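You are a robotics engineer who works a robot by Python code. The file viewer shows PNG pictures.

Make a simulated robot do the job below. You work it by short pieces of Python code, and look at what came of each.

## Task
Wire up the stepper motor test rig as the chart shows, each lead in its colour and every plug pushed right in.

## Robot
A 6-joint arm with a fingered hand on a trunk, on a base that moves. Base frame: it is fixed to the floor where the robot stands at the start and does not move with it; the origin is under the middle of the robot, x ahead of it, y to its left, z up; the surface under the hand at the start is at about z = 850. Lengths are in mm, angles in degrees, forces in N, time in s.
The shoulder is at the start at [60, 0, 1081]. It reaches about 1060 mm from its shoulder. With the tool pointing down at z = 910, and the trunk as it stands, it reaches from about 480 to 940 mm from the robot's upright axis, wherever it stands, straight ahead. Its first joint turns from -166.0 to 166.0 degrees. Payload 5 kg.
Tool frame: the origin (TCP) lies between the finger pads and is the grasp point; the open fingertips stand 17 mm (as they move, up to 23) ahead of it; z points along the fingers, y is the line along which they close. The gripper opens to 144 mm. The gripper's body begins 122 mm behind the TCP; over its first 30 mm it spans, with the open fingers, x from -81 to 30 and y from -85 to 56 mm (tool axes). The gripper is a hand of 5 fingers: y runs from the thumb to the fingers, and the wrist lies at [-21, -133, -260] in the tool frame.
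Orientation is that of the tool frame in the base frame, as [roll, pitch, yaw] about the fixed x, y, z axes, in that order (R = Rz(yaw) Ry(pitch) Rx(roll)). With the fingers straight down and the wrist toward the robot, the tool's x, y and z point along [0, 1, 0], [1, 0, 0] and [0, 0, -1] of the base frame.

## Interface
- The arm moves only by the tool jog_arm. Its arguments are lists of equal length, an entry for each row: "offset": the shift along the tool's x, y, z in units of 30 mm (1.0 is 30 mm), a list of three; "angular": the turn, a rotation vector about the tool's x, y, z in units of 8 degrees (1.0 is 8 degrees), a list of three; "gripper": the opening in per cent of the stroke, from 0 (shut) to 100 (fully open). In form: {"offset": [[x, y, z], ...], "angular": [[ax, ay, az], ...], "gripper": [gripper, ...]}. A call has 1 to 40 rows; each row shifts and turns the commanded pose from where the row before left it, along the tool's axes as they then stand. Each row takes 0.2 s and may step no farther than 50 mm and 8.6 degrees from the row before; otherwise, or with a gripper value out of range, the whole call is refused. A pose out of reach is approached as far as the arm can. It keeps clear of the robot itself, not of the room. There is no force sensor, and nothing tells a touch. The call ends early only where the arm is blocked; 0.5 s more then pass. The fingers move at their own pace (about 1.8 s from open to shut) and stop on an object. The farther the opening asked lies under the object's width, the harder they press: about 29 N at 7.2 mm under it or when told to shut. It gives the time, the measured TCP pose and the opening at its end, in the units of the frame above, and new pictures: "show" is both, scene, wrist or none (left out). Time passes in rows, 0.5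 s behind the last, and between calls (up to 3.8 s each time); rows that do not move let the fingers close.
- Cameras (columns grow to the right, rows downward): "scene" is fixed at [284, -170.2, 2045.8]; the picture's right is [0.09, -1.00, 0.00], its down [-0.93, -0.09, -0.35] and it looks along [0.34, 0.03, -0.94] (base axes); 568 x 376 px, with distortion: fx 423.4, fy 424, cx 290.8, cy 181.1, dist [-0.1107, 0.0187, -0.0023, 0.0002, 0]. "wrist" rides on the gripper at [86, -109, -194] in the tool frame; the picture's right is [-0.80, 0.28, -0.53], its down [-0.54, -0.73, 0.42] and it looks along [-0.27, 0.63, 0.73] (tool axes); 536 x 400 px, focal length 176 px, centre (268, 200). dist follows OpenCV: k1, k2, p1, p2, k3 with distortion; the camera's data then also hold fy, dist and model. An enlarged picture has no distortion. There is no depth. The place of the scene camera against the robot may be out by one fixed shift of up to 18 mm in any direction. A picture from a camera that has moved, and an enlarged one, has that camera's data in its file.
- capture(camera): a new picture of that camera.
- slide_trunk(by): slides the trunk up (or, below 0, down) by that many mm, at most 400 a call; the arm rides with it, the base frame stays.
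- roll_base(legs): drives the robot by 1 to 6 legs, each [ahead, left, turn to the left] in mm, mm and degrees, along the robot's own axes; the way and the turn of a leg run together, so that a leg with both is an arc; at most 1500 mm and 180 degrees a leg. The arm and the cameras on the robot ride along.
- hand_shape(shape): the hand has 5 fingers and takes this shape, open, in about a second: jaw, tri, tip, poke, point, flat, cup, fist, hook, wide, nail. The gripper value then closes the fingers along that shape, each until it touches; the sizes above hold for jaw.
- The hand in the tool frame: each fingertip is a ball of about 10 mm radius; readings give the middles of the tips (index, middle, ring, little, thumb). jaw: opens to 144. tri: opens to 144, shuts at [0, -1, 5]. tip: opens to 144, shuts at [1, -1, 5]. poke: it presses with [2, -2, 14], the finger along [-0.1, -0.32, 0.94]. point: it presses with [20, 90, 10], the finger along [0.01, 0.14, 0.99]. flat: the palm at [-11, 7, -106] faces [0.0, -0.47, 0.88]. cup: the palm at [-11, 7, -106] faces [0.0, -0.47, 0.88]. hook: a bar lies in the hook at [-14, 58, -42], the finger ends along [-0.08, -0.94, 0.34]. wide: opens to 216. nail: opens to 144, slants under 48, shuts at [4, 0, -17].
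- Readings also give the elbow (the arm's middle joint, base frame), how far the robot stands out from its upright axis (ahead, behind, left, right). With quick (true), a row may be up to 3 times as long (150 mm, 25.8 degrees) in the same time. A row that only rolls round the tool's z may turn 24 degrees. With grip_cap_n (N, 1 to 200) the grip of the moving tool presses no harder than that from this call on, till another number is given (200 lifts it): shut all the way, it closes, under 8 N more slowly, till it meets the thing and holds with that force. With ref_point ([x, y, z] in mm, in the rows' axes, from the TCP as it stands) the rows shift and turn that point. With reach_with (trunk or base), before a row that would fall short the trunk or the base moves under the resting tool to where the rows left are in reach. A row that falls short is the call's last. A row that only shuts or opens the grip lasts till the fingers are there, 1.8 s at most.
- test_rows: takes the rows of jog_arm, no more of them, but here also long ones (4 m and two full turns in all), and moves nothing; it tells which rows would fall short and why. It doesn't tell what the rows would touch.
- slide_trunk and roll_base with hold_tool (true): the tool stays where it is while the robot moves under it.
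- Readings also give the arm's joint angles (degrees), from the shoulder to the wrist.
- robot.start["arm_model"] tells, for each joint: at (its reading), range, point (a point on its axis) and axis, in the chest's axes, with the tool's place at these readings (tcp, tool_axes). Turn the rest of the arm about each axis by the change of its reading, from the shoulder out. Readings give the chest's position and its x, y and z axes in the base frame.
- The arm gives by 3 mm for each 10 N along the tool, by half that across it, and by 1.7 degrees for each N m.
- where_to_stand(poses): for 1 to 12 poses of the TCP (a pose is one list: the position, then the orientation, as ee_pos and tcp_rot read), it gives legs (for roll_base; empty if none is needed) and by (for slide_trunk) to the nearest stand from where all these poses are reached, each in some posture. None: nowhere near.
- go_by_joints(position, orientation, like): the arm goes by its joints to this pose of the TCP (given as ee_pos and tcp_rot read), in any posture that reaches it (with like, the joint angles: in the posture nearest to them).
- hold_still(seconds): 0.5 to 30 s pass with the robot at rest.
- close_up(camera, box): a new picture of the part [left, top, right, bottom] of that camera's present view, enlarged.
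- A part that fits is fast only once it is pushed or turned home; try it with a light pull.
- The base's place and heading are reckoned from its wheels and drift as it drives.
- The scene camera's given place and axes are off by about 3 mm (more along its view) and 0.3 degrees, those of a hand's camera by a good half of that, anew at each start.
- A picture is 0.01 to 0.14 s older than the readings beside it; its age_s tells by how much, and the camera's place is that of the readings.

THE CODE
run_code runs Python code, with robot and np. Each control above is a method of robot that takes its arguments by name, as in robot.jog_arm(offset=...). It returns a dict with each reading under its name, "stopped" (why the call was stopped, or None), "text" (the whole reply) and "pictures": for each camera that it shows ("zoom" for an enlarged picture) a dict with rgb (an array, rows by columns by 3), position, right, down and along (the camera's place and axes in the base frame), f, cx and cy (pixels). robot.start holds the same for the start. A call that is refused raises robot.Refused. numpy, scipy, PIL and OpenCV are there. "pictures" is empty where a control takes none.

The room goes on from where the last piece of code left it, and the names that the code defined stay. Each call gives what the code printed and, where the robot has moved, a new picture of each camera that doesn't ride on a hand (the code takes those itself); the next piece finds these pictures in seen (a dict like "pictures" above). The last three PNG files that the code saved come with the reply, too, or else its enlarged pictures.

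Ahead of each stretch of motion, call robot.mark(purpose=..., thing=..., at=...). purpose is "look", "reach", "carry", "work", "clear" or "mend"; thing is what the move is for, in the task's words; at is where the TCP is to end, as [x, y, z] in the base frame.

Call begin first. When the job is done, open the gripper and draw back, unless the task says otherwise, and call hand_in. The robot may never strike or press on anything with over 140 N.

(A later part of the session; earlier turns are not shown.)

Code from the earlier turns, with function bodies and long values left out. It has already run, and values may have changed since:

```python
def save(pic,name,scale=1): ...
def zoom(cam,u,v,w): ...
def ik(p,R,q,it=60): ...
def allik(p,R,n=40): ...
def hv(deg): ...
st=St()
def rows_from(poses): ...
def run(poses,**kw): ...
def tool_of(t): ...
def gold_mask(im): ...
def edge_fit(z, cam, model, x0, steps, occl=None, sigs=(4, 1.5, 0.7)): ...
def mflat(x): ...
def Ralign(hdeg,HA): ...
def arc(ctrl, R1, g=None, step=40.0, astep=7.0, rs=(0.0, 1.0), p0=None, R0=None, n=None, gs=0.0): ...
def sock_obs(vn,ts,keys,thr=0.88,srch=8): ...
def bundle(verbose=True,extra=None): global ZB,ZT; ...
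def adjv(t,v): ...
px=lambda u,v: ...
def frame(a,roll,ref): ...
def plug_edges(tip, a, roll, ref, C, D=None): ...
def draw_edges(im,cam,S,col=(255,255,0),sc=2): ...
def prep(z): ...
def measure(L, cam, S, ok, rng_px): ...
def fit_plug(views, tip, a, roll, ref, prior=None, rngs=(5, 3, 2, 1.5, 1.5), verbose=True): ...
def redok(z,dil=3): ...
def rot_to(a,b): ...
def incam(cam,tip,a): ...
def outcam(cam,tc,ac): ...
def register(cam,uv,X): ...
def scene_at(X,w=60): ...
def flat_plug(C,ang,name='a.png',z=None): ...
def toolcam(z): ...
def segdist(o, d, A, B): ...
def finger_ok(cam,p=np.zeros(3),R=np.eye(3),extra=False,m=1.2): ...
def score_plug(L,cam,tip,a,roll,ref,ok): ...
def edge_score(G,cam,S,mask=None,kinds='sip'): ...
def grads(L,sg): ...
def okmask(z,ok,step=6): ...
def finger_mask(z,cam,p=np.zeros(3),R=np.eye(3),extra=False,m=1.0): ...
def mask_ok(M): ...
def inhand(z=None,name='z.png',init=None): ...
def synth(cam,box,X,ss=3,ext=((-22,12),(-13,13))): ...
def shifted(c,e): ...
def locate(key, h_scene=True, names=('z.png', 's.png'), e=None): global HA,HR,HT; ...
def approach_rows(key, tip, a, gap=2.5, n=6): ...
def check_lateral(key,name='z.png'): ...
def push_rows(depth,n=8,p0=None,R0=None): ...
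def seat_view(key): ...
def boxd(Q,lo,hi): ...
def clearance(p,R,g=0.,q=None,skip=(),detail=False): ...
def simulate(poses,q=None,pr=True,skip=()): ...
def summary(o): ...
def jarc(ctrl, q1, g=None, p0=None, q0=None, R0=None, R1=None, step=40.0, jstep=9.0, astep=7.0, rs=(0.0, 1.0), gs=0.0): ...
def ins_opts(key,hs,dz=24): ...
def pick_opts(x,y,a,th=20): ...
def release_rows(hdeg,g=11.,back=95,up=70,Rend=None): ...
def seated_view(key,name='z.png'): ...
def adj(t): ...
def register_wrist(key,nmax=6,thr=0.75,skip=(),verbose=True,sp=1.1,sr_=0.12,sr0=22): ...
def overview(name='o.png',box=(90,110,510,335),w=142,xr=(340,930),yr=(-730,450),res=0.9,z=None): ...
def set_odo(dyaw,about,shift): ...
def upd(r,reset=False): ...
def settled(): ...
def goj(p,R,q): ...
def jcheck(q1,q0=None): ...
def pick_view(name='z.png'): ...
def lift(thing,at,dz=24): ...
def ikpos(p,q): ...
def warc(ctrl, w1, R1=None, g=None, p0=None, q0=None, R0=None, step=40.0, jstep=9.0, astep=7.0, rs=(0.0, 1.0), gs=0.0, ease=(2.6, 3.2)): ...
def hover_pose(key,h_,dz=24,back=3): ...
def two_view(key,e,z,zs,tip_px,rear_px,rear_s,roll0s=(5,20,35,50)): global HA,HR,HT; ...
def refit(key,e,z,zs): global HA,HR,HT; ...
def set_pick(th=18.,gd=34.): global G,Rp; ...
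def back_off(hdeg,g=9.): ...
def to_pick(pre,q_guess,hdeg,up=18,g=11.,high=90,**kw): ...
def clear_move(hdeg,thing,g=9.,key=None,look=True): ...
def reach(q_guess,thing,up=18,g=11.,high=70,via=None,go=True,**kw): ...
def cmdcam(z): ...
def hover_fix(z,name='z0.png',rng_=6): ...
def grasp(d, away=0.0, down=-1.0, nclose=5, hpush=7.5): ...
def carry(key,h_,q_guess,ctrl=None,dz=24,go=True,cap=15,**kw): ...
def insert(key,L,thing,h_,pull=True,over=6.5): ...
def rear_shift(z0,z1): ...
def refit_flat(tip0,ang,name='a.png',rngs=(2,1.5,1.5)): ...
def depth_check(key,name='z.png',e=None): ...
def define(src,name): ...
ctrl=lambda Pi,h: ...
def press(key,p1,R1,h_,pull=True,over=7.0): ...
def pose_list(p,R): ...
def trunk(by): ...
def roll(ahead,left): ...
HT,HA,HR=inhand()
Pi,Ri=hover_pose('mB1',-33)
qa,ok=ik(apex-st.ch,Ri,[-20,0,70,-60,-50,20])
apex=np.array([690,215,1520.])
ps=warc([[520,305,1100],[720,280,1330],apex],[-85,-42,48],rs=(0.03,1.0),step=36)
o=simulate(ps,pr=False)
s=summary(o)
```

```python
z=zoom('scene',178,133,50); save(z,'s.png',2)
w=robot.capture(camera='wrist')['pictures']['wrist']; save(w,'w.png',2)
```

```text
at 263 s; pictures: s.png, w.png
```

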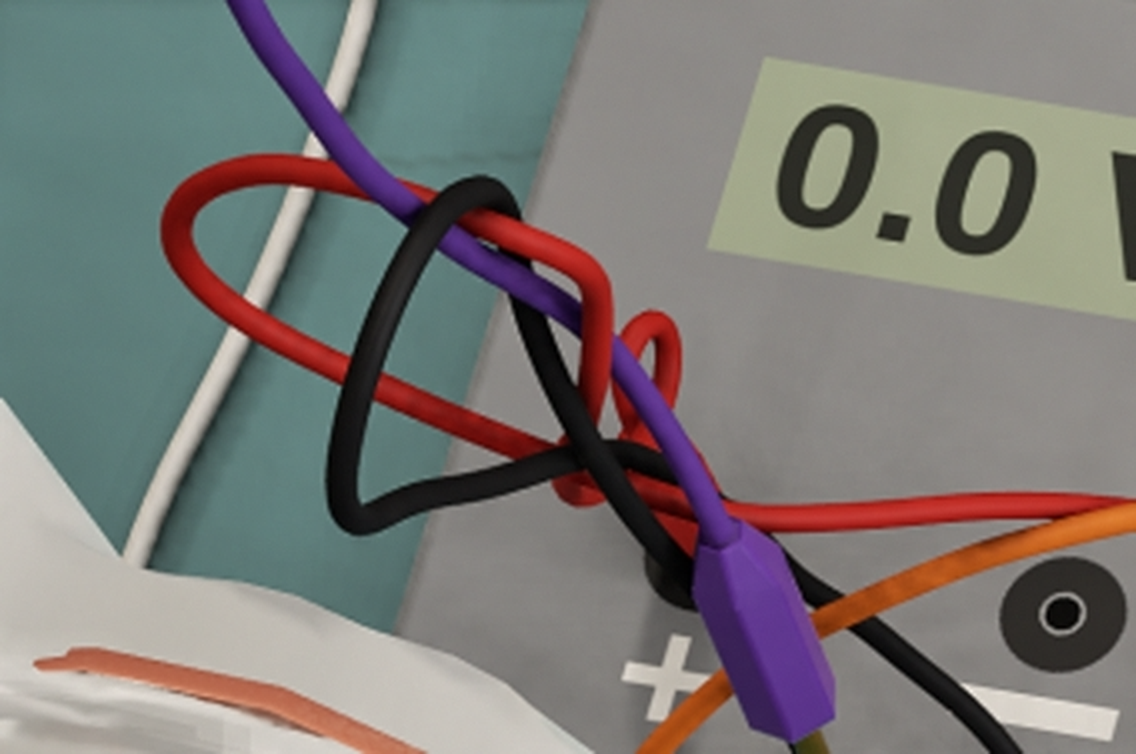

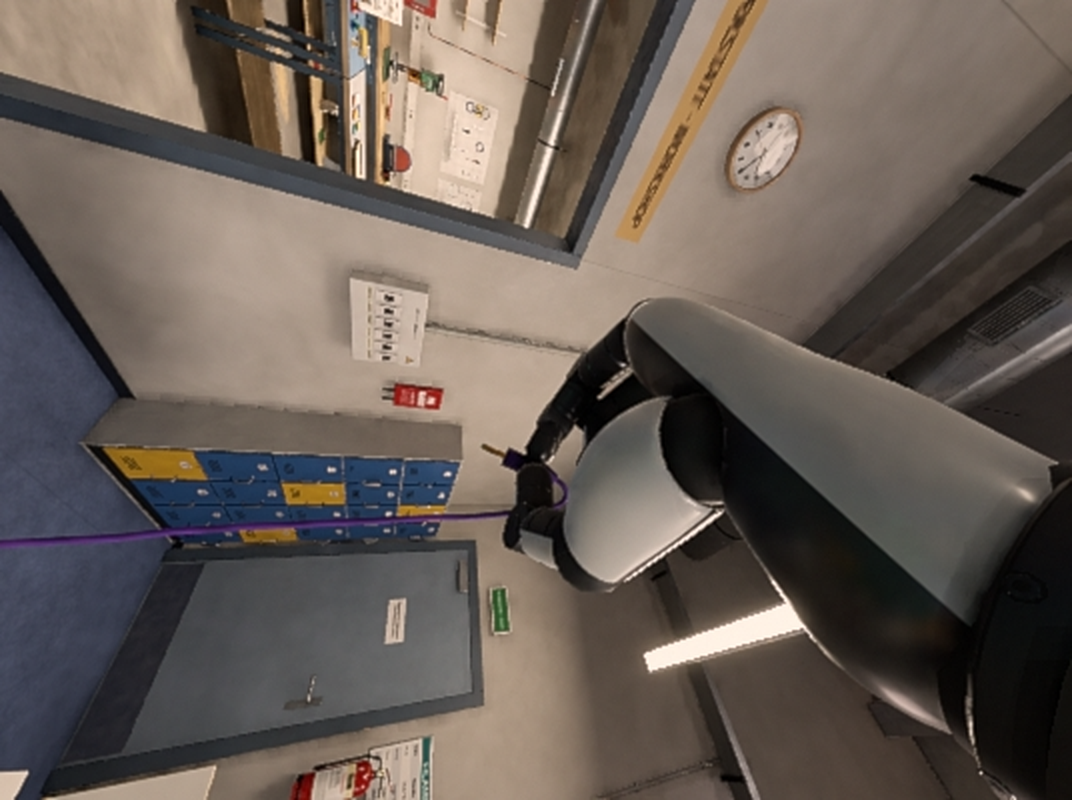

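```python
P2=np.array([345,-445,1205.])
for w1 in ([-54,-54,-10],[-70,-50,20],[-40,-45,0]):
    ps=warc([[520,130,1500],[430,-260,1260],P2],w1,rs=(0.03,1.0),step=40); o=simulate(ps,pr=False); s=summary(o); R_=ps[-1][1]
    print(w1,s['ok'],s['n'],s['q'],s['sv'],'pin',np.round(R_@HA,2),'z',np.round(R_[:,2],2),'y',np.round(R_[:,1],2),min(x[4][0] for x in o),max(x[0][2] for x in o),min(x[0][1] for x in o))
    print(robot.test_rows(**rows_from(ps))['text'][:150])
```

```text
[-54, -54, -10] True 24 [ 65. -19. 138. -54. -54. -10.] 46 pin [ 0.14 -0.04 -0.99] z [ 0.5  -0.84 -0.19] y [0.87 0.49 0.09] 277.82320026549417 141.4028165473858 -36.89231845438241
would fall short: row 13, 14, 15, 16, 17, 18, 19, 20, 21, 22, 23, 24 (row 13: the arm would meet the robot's body; short by 17.0 mm and 2.0 degrees; a
[-70, -50, 20] True 24 [ 65. -18. 131. -70. -50.  20.] 46 pin [ 0.15  0.26 -0.95] z [ 0.47 -0.76 -0.44] y [0.88 0.41 0.24] 320.4192864874036 135.98671789420996 -36.29947187434704
would fall short: row 13, 14, 15, 16, 17, 18, 19, 20, 21, 22, 23, 24 (row 13: the arm would meet the robot's body; short by 15.0 mm and 2.0 degrees; a
[-40, -45, 0] True 24 [ 60. -21. 140. -40. -45.   0.] 46 pin [ 0.39  0.24 -0.89] z [ 0.42 -0.83 -0.37] y [0.87 0.24 0.43] 289.01907078456145 143.47851126712456 -38.08043068813748
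would fall short: row 14, 15, 16, 17, 18, 19, 20, 21, 22, 23, 24 (row 14: the arm would meet the robot's body; short by 36.0 mm and 4.0 degrees; anoth
at 263 s; pictures: scene
```

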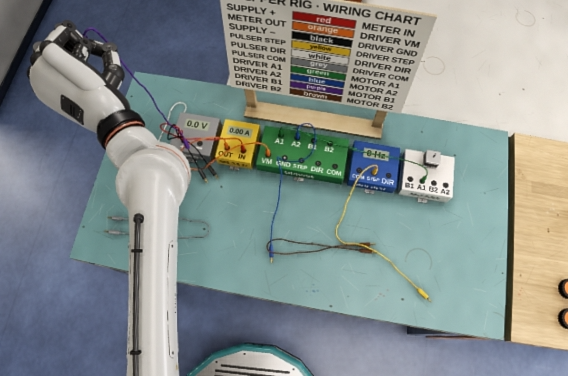

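```python
P2=np.array([360,-450,1185.])
for w1 in ([-90,-80,50],[-80,-70,40],[-100,-75,60]):
    ps=warc([[640,60,1480],[560,-260,1230],P2],w1,rs=(0.0,0.8),step=40); o=simulate(ps,pr=False); s=summary(o); R_=ps[-1][1]
    print(w1,s['ok'],s['n'],s['q'],s['sv'],'pin',np.round(R_@HA,2),'z',np.round(R_[:,2],2),'y',np.round(R_[:,1],2),min(x[4][0] for x in o),max(x[0][2] for x in o),min(x[0][1] for x in o))
    print(robot.test_rows(**rows_from(ps))['text'][:150])
print([np.round(p[0]).tolist() for p in ps])
```

```text
[-90, -80, 50] True 24 [ 70.  -1. 107. -90. -80.  50.] 46 pin [-0.2   0.41 -0.89] z [ 0.58 -0.46 -0.67] y [0.71 0.69 0.14] 327.693281450075 107.27573681374088 -9.007190410068466
every row is in reach
fingertips at the last pose, as now bent (base frame): [[356.0, -433.0, 1193.0], [313.0, -420.0, 1250.0], [315.0, -431.0, 1273.0
[-80, -70, 40] True 24 [ 70.  -6. 118. -80. -70.  40.] 46 pin [ 0.    0.43 -0.9 ] z [ 0.59 -0.56 -0.59] y [0.79 0.57 0.25] 321.7294339534827 118.0969412766396 -12.078711757671233
every row is in reach
fingertips at the last pose, as now bent (base frame): [[358.0, -433.0, 1193.0], [309.0, -412.0, 1243.0], [306.0, -424.0, 1266.0
[-100, -75, 60] True 24 [  67.   -2.  104. -100.  -75.   60.] 46 pin [-0.27  0.45 -0.85] z [ 0.47 -0.48 -0.74] y [0.77 0.64 0.08] 331.7736480176728 104.48927555398126 -9.320312540451585
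every row is in reach
fingertips at the last pose, as now bent (base frame): [[358.0, -433.0, 1194.0], [322.0, -419.0, 1256.0], [326.0, -431.0, 1278.0
[[686.0, 202.0, 1516.0], [678.0, 176.0, 1507.0], [667.0, 143.0, 1493.0], [657.0, 110.0, 1477.0], [647.0, 78.0, 1460.0], [637.0, 47.0, 1443.0], [626.0, 15.0, 1425.0], [616.0, -16.0, 1407.0], [604.0, -46.0, 1389.0], [592.0, -77.0, 1371.0], [580.0, -107.0, 1353.0], [567.0, -138.0, 1335.0], [553.0, -168.0, 1317.0], [539.0, -198.0, 1300.0], [523.0, -227.0, 1283.0], [507.0, -257.0, 1267.0], [490.0, -286.0, 1251.0], [471.0, -316.0, 1237.0], [451.0, -344.0, 1223.0], [430.0, -373.0, 1211.0], [407.0, -400.0, 1200.0], [384.0, -426.0, 1192.0], [368.0, -442.0, 1187.0], [360.0, -450.0, 1185.0]]
at 263 s; pictures: scene
```

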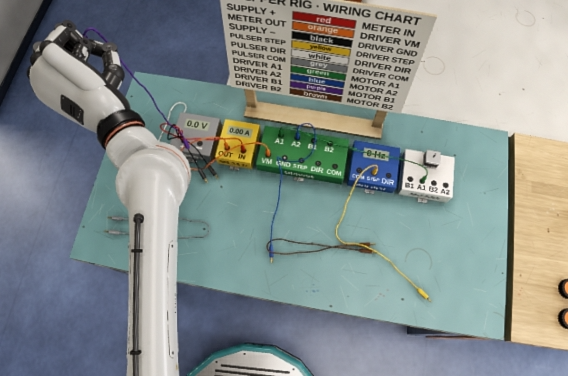

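```python
ps=warc([[640,60,1480],[560,-260,1230],P2],[-80,-70,40],rs=(0.0,0.8),step=36,ease=(2.6,4.5))
run(ps,grip_cap_n=15); overview(); HT,HA,HR=inhand(name=None)
```

```text
t 269.6 stop None pos [ 361.62 -450.11 1185.1 ] err [ 1.62 -0.11  0.1 ] rot err [-0.38  0.22  0.09] w 1.9 tips [5.5, 11.1, -15.9] [3.4, -13.1, -18.4] q [ 70.1  -6.5 118.2 -80.4 -69.5  39.8] chest 1079.7
in hand: score 2268 tip [37.43 -0.22 -1.04] a [0.962, 0.023, 0.271] theta 15.7 roll 34.0 grip at 33.9
at 270 s; pictures: scene, o.png
```

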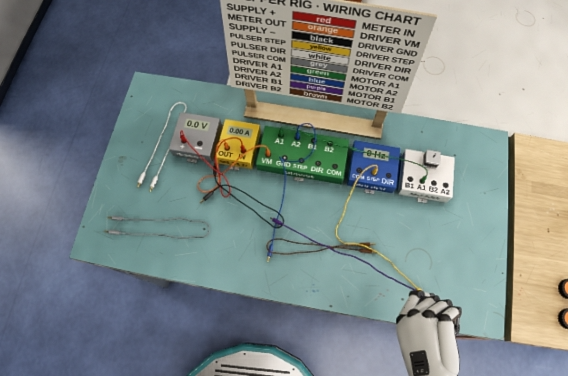

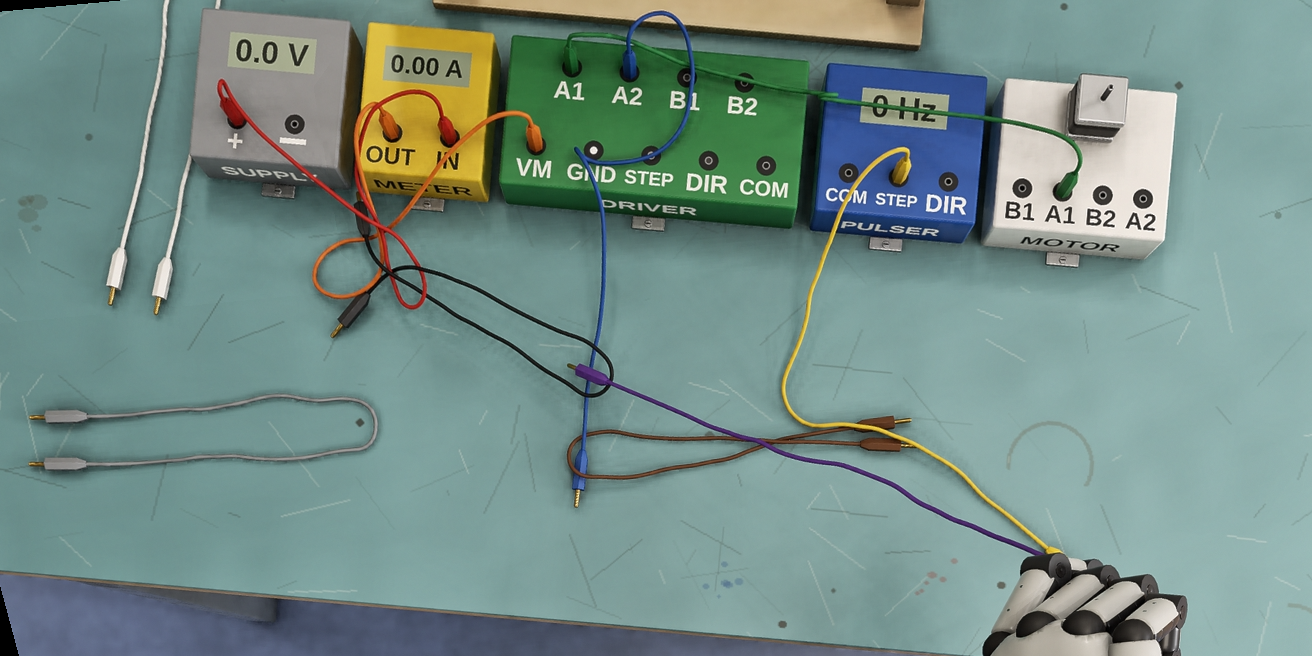

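```python
save(scene_at([595,-85,865],44),'s.png',2); save(scene_at([695,120,865],66),'s2.png',2)
```

```text
at 270 s; pictures: s.png, s2.png
```

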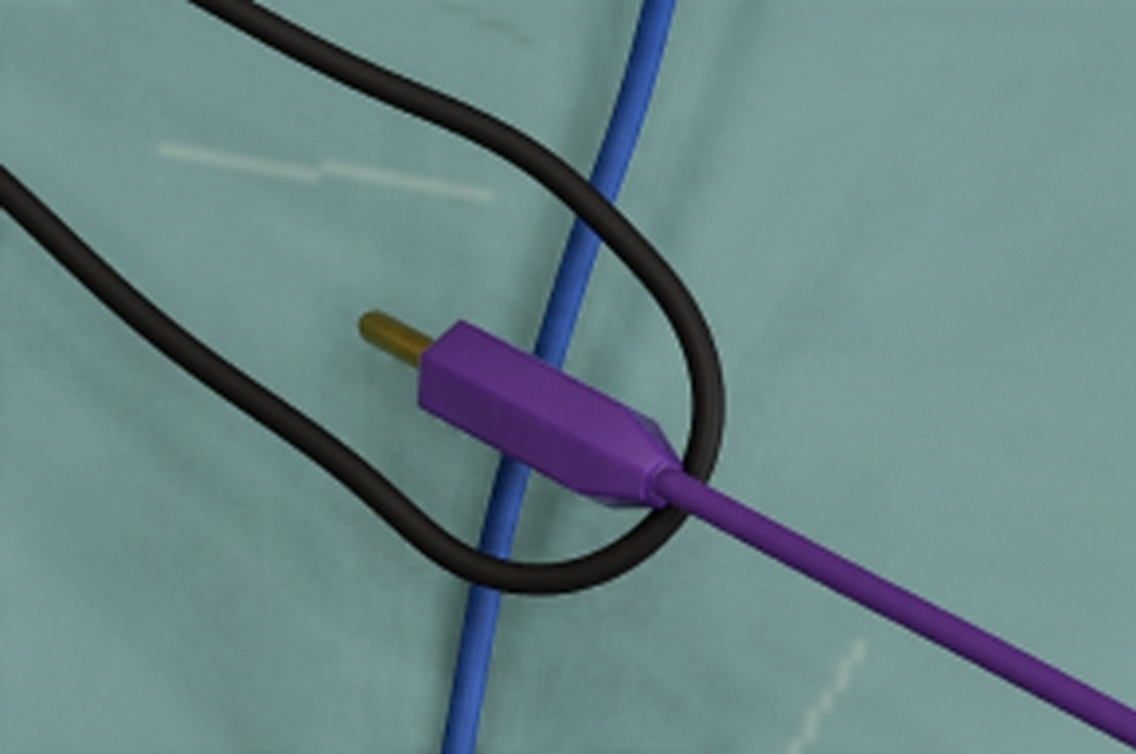

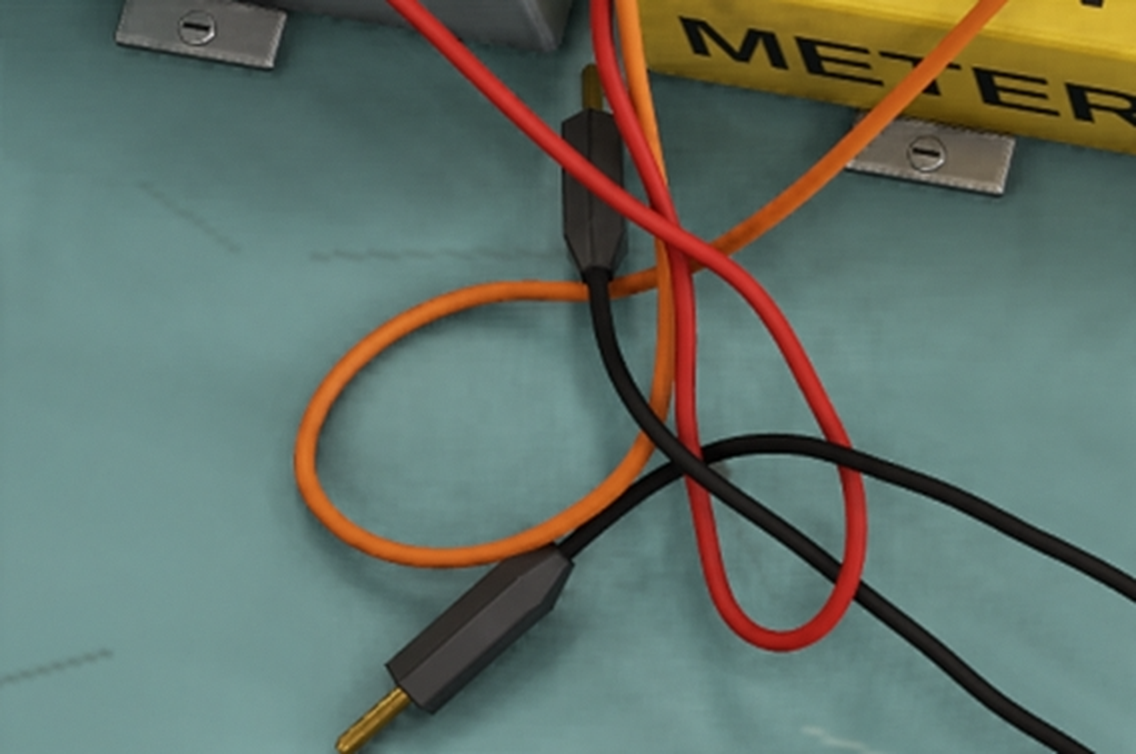

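```python
Pi,Ri=hover_pose('mB1',-33); qi,ok=ik(Pi-st.ch,Ri,[40,52,75,-55,-55,-17]); print(Pi,qi)
P3=np.array([800,-545,1185.])
ps1=warc([[520,-400,1190],[720,-440,1210],P3],[-55,-45,-15],rs=(0,1)); o=simulate(ps1,pr=False); print(summary(o),np.round(ps1[-1][1][:,2],2))
ps2=warc([[790,-520,1100],Pi+[0,0,80],Pi],qi,R1=Ri,p0=P3,R0=ps1[-1][1],q0=o[-1][0]); o2=simulate(ps2,q=o[-1][0],pr=False); print(summary(o2))
print(clearance(Pi+hv(-33)*3+[0,0,-41],Ri,9,detail=True))
```

```text
[ 749.91 -461.08  960.83] [ 39.56  51.24  75.84 -56.71 -53.72 -16.41]
{'ok': True, 'n': 16, 'maxstep': np.float64(7.6), 'travel': 76, 'sv': 49, 'clr': [(322, 'bench'), (324, 'bench'), (315, 'bench'), (301, 'bench'), (274, 'stepper'), (230, 'chart'), (166, 'chart'), (128, 'chart')], 'q': array([ 40.,  51.,  54., -55., -45., -15.])} [ 0.75 -0.66  0.01]
{'ok': True, 'n': 10, 'maxstep': np.float64(4.1), 'travel': 25, 'sv': 49, 'clr': [(122, 'chart'), (128, 'chart'), (99, 'stepper'), (63, 'stepper'), (31, 'mA1')], 'q': array([ 40.,  51.,  76., -57., -54., -16.])}
{'bench': (np.float64(22.3), 24), 'boxes': (np.float64(8.1), 6), 'mA1': (np.float64(9.6), 0)}
at 270 s; pictures: none, as the robot has not moved
```

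```python
h=hv(-33)
ps1=warc([[520,-400,1190],[720,-440,1210],P3],[-55,-45,-15],rs=(0,1),ease=(2.6,1.8))
ps2=warc([[750,-490,1110],Pi-h*45+[0,0,45],Pi],qi,R1=Ri,p0=P3,R0=ps1[-1][1],q0=o[-1][0],ease=(1.8,3.2)); o2=simulate(ps1+ps2,pr=False); s=summary(o2); print(s)
if s['ok']:
    run(ps1+ps2,grip_cap_n=15); LW,LB=locate('mB1'); overview('s.png'); save(robot.capture(camera='wrist')['pictures']['wrist'],'w.png',2)
```

```text
{'ok': True, 'n': 25, 'maxstep': np.float64(8.0), 'travel': 111, 'sv': 49, 'clr': [(322, 'bench'), (324, 'bench'), (315, 'bench'), (300, 'bench'), (270, 'stepper'), (223, 'chart'), (158, 'chart'), (122, 'chart'), (140, 'chart'), (130, 'stepper'), (94, 'stepper'), (52, 'mA1'), (23, 'mA1')], 'q': array([ 40.,  51.,  76., -57., -54., -16.])}
t 275.7 stop None pos [ 752.36 -463.18  961.1 ] err [ 2.46 -2.1   0.27] rot err [ 0.08 -0.03  0.05] w 1.8 tips [5.5, 11.1, -15.9] [3.3, -12.7, -18.0] q [ 40.   51.1  76.  -56.7 -53.8 -16.4] chest 1080.8
register [('mB1', 0.96), ('PDIR', 0.86), ('mB2', 0.98), ('mA2', 0.98), ('PCOM', 0.94), ('COM', 0.45)] e [-0.55 -0.74  0.66 -0.17  0.03 -0.02] sd [0.14 0.35 0.47] max res 0.04
in hand: score 2474 tip [37.7  -0.22 -0.95] a [0.969, 0.006, 0.246] theta 14.3 roll 32.3 grip at 34.2
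wrist only: tip-socket [-1.71 -0.09 25.49] axis [-0.029, 0.002, -1.0]
scene: depth shift 3.0 score 46 median 0
both: tip-socket [ 1.7  -0.33 26.01] axis [-0.022, -0.0, -1.0] tool [36.35  1.42  1.79]
true tool - commanded [ 0.76 -1.77  1.78] [ 0.13 -0.08  0.15]
at 276 s; pictures: scene, z.png, s.png, w.png
```

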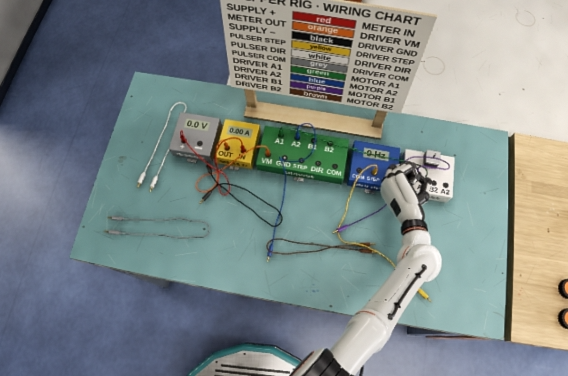

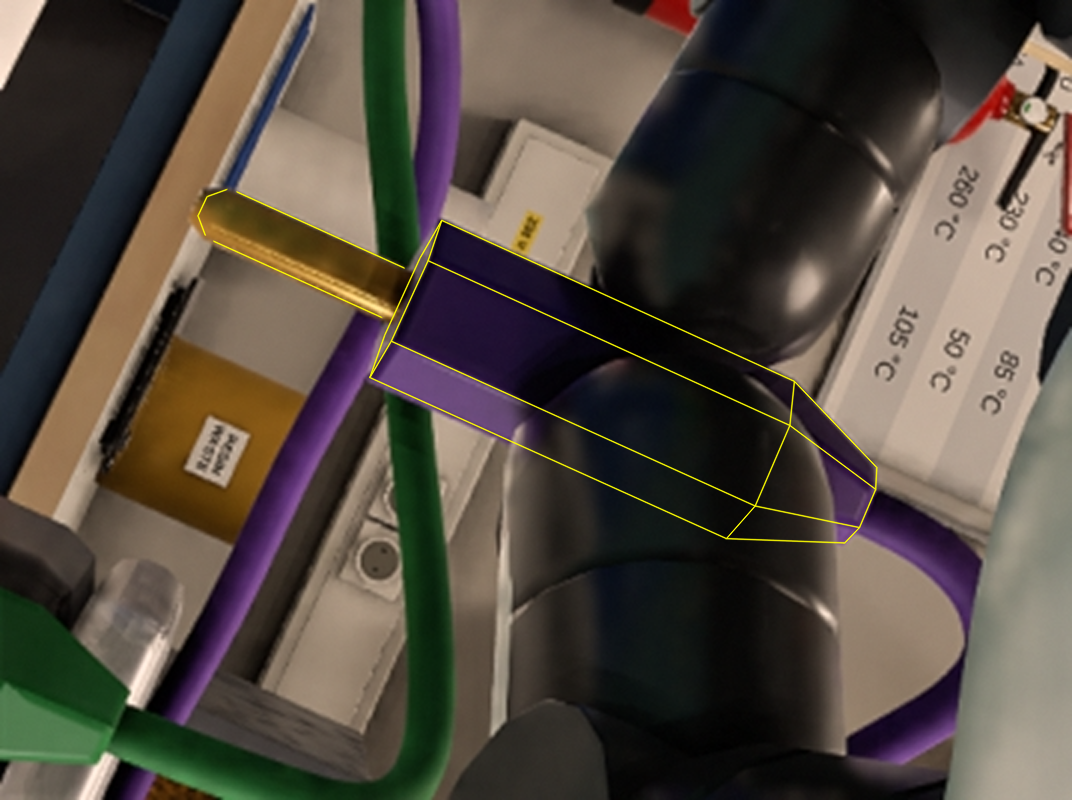

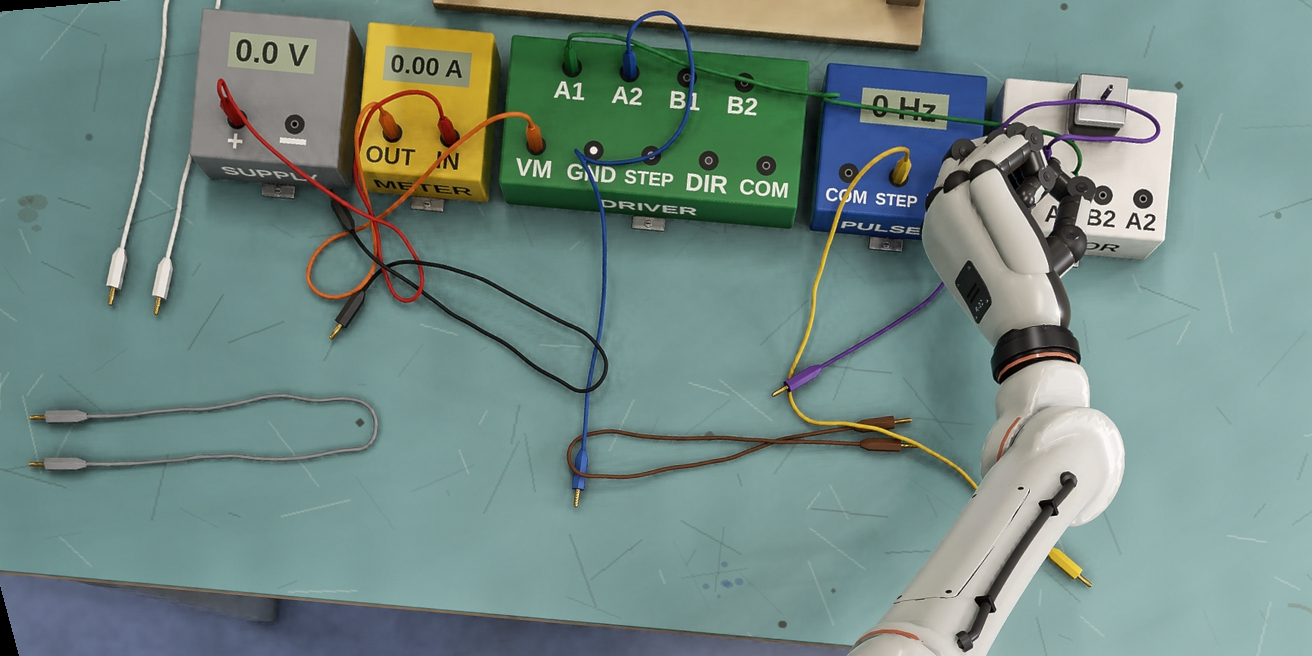

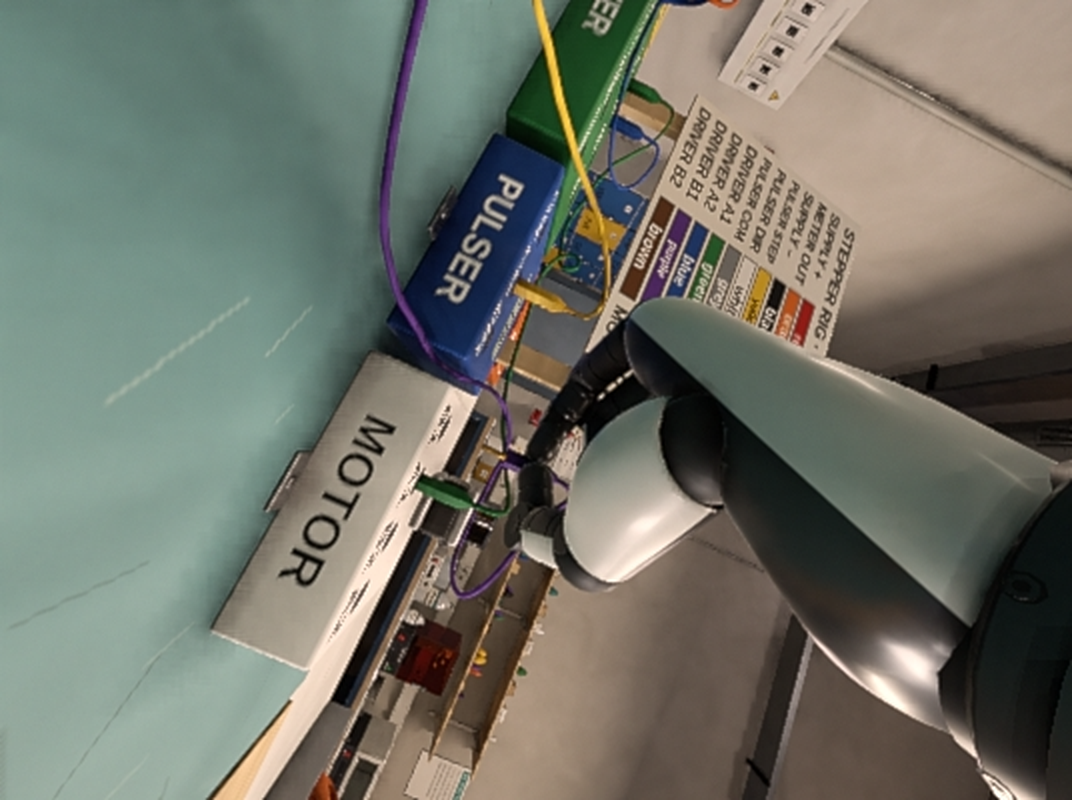

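```python
st.cp0z=st.cp[2]; ok=insert('mB1',LW,'purple lead',-33); print(ok)
```

```text
t 278.2 stop None pos [ 752.56 -461.88  930.5 ] err [ 1.33 -0.55  1.61] rot err [-0.37 -0.03 -0.1 ] w 2.2 tips [4.8, 10.7, -15.3] [3.5, -13.4, -17.8] q [ 39.9  54.4  75.4 -53.1 -55.5 -19.9] chest 1080.8
settled [ 752.19 -461.31  931.5 ] err [0.96 0.02 2.6 ] rot err [-0.32 -0.09  0.13]
hand lag 0.3 plug shift 0.75 0.5 -> pin in by 5.4
t 279.9 stop None pos [ 751.46 -462.58  922.  ] err [ 1.55 -2.11  9.61] rot err [-0.19 -0.49  0.24] w 0.4 tips [4.8, 10.7, -15.3] [1.0, -12.7, -18.5] q [ 40.   55.7  74.8 -52.2 -56.4 -20.4] chest 1080.2
camera height corrected by 0.75
camera [ 520.31 -439.37  891.74] px/mm at plug 14.3
t 281.2 stop None pos [ 752.86 -461.08  920.5 ] err [ 2.52 -0.33 -0.39] rot err [0.1  0.04 0.15] w 1.3 tips [4.8, 10.7, -15.3] [2.0, -14.8, -17.5] q [ 39.9  55.4  75.  -52.7 -55.9 -20. ] chest 1080.8
camera height corrected by 0.95
camera [ 519.21 -438.78  891.91] px/mm at plug 14.2
True
at 281 s; pictures: scene, z1.png, z2.png, z.png
```

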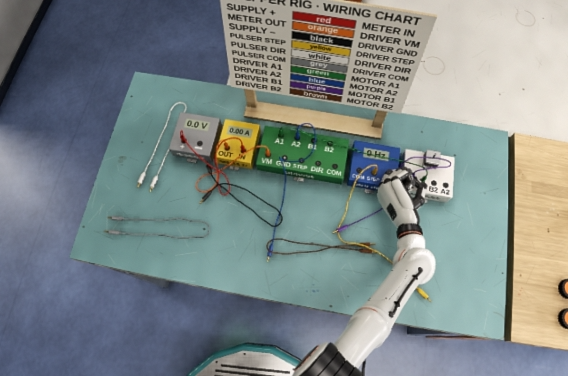

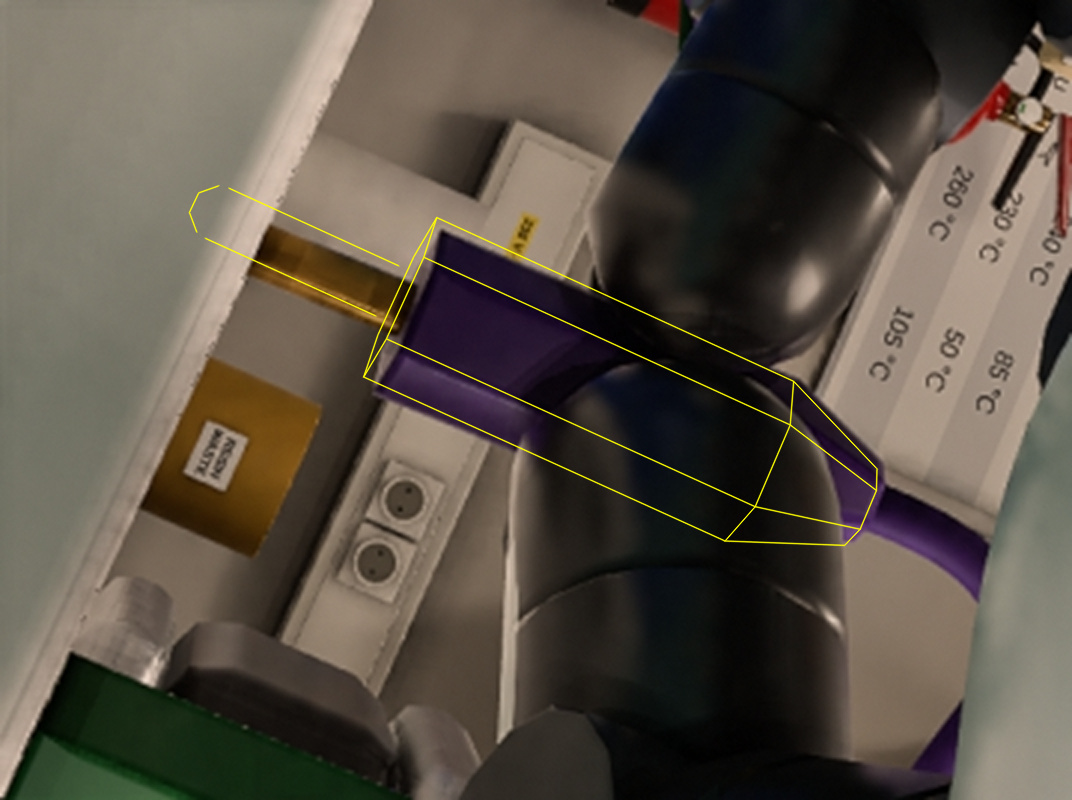

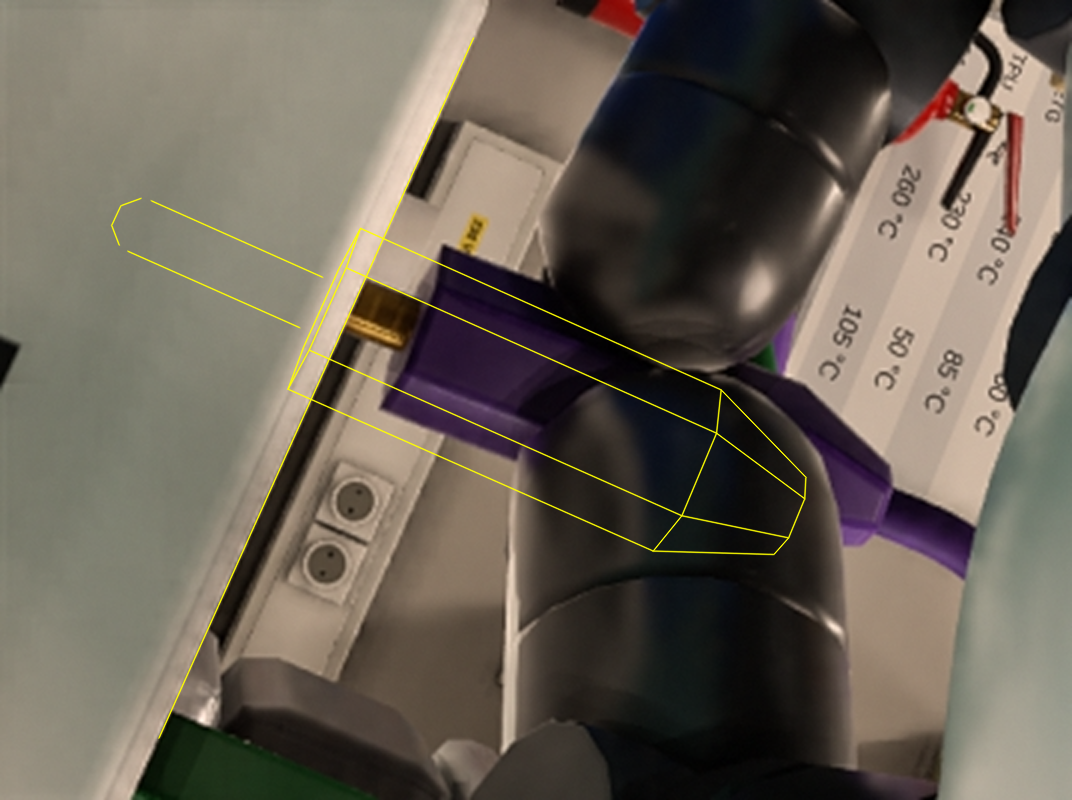

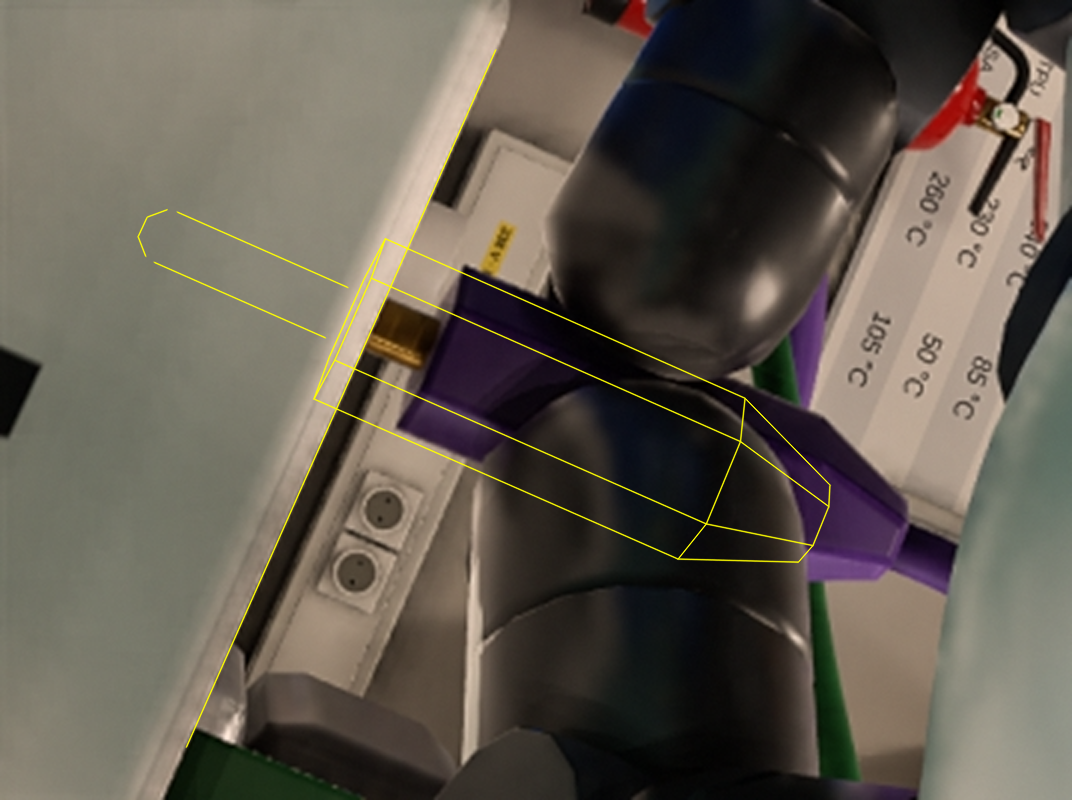

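```python
robot.mark(purpose='mend',thing='purple lead',at=(st.cp+[0,-1.6,2]).tolist())
p=st.cp.copy(); R=st.cR.copy(); p2=p+[-0.1,-1.6,8.]
run([(p,R,7.),(p+[0,-0.8,3.5],R,7.),(p2,R,7.),(p2,R,7.)]+[(p2,R,0.)]*4,grip_cap_n=8)
settled(); z,c=depth_check('mB1',e=st.e)
```

```text
t 284.4 stop None pos [ 752.16 -462.88  927.5 ] err [ 1.93 -0.53 -1.39] rot err [0.1  0.04 0.15] w 3.6 tips [4.7, 11.0, -16.0] [3.0, -12.7, -17.8] q [ 40.1  54.7  75.1 -53.2 -55.8 -19.3] chest 1080.9
settled [ 751.66 -462.    929.42] err [1.42 0.35 0.52] rot err [ 0.01 -0.03  0.23]
camera height corrected by -0.45
camera [ 519.12 -440.28  899.91] px/mm at plug 14.3
at 284 s; pictures: scene, z.png
```

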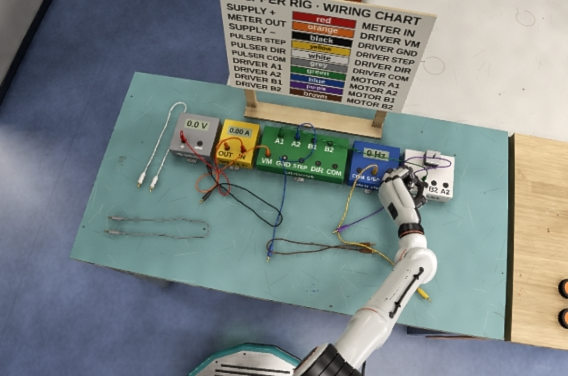

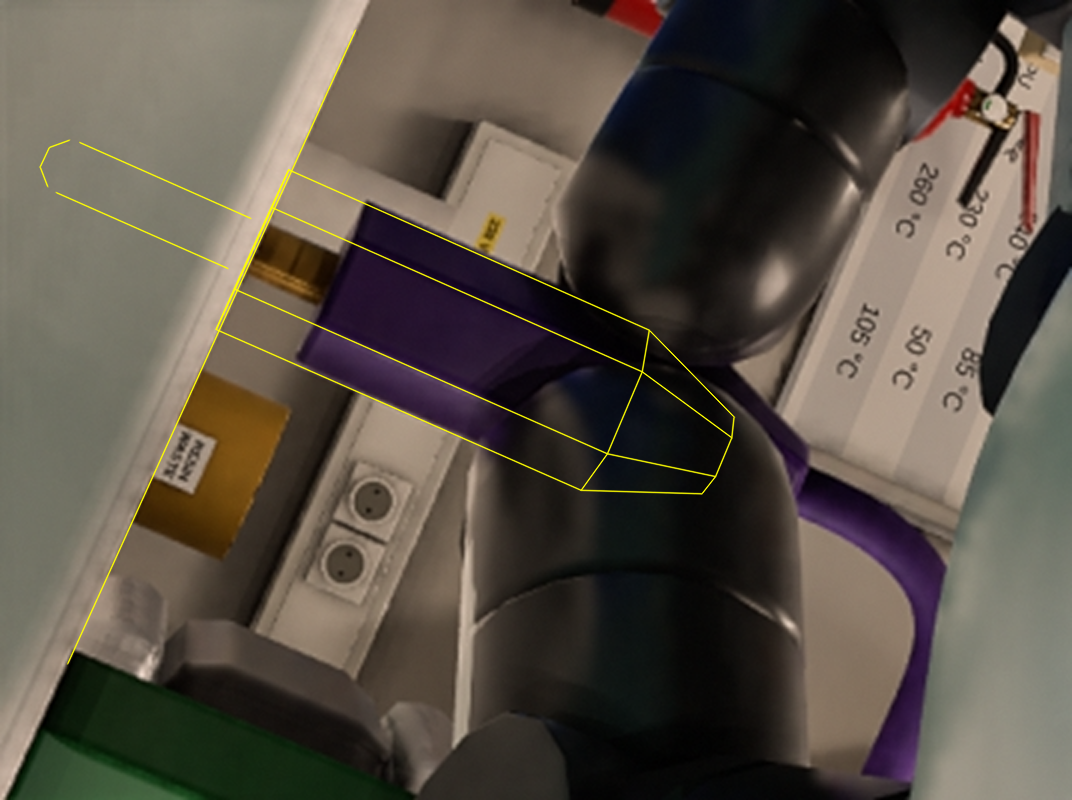

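```python
robot.mark(purpose='work',thing='purple lead',at=(st.cp+[0,0,-5.5]).tolist())
p=st.cp.copy(); h=hv(-33)
run([(p,R,0.)]+[(p+[0,0,-k]-h*0.07*k,R,0.) for k in (2,4.5,7,9.5,11.5,12.5,12.5)],grip_cap_n=200)
settled(); z,c=depth_check('mB1',e=st.e)
```

```text
t 286.5 stop None pos [ 751.96 -461.78  921.2 ] err [2.46 0.09 4.81] rot err [ 0.72 -0.48 -0.06] w 0.5 tips [9.7, 12.3, -14.1] [1.2, -12.8, -17.8] q [ 40.1  55.7  74.7 -51.9 -56.6 -19.7] chest 1080.9
settled [ 752.31 -462.09  919.45] err [ 2.81 -0.22  3.06] rot err [ 0.46 -0.57  0.09]
camera height corrected by 0.8
camera [ 519.31 -440.09  889.2 ] px/mm at plug 14.2
at 287 s; pictures: scene, z.png
```

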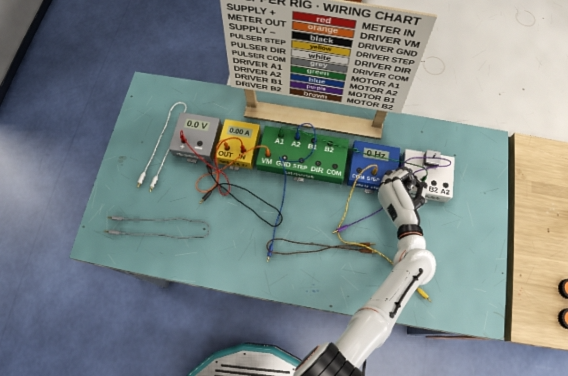

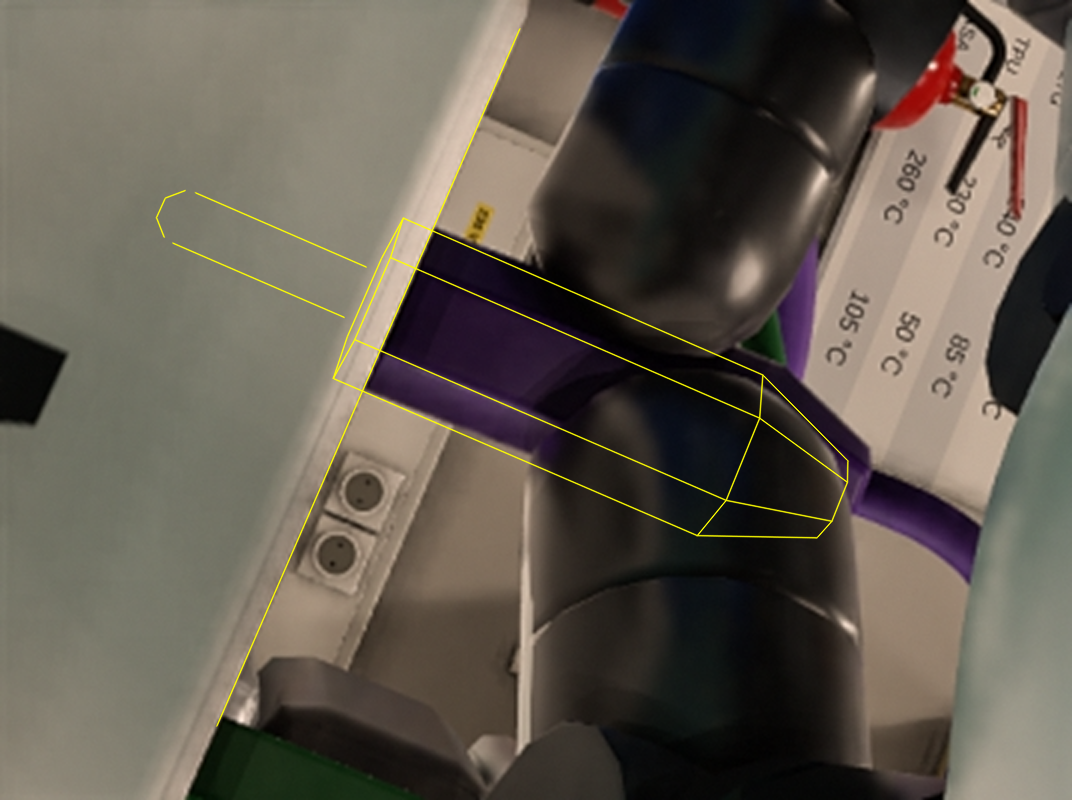

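```python
p=st.cp.copy(); n=np.array([-0.45,-0.9,0])
run([(p+[0,0,-k]+n*min(1.1,0.5*k),R,0.) for k in (1.5,3,4.5,4.5)],grip_cap_n=200)
settled(); z,c=depth_check('mB1',e=st.e)
```

```text
t 287.5 stop None pos [ 749.96 -462.89  918.8 ] err [ 0.96 -0.03  6.91] rot err [-0.01 -0.24  0.14] w 0.0 tips [4.8, 12.4, -15.1] [-1.6, -10.7, -17.5] q [ 40.2  55.8  74.9 -52.1 -56.5 -20.4] chest 1081.0
settled [ 750.57 -460.98  918.38] err [1.56 1.89 6.49] rot err [ 0.02 -0.29  0.36]
camera height corrected by 0.35
camera [ 518.11 -439.78  888.63] px/mm at plug 14.2
at 288 s; pictures: scene, z.png
```

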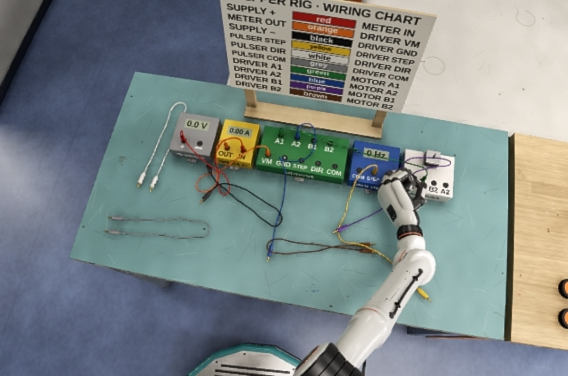

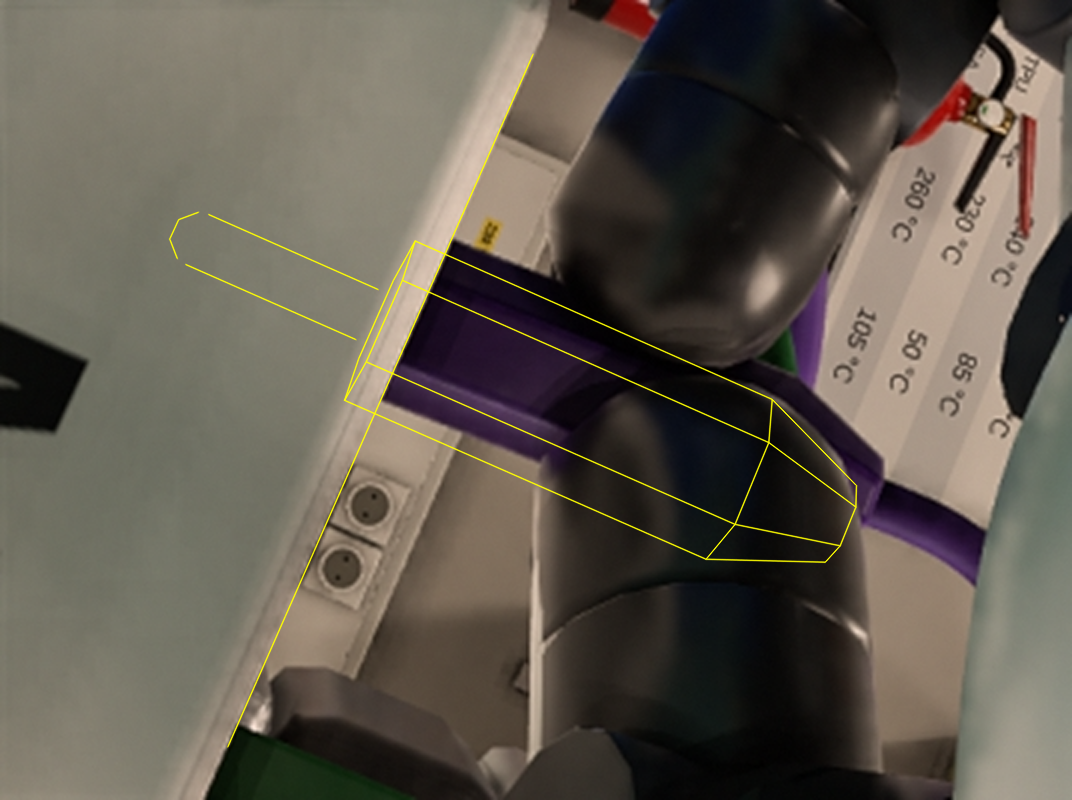

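```python
robot.mark(purpose='mend',thing='purple lead',at=[750.,-462.,922.])
p=st.cp.copy(); p2=np.array([750.5,-462.4,925.0])
run([(p+[0.4,0.2,4],R,0.),(p+[0.9,0.4,7],R,0.),(p2-[0,0,4],R,7.),(p2-[0,0,1.5],R,7.),(p2,R,7.)]+[(p2,R,0.)]*4,grip_cap_n=8)
z,c=depth_check('mB1',name='z0.png',e=st.e)
robot.mark(purpose='work',thing='purple lead',at=[750.,-462.,922.])
run([(p2,R,0.)]+[(p2+[0,0,-k],R,0.) for k in (2,4.5,6.5,7.5,7.5)],grip_cap_n=22)
settled(); z,c=depth_check('mB1',e=st.e)
```

```text
t 290.2 stop None pos [ 751.27 -463.68  924.9 ] err [ 0.77 -1.28 -0.1 ] rot err [ 0.03 -0.03  0.05] w 3.4 tips [4.8, 12.4, -15.1] [2.5, -13.4, -17.9] q [ 40.1  55.1  75.  -53.  -55.9 -19.5] chest 1081.1
camera height corrected by -0.15
camera [ 520.12 -441.18  896.71] px/mm at plug 14.3
t 291.9 stop None pos [ 752.07 -463.78  919.7 ] err [ 1.57 -1.38  2.2 ] rot err [-0.02 -0.12  0.05] w 2.6 tips [4.8, 12.4, -15.1] [1.3, -12.9, -18.0] q [ 40.1  55.7  74.6 -52.7 -56.1 -19.9] chest 1081.1
settled [ 752.88 -461.85  921.14] err [2.38 0.55 3.64] rot err [ 0.01 -0.18  0.24]
camera height corrected by -0.15
camera [ 520.42 -440.18  891.32] px/mm at plug 14.3
at 292 s; pictures: scene, z0.png, z.png
```

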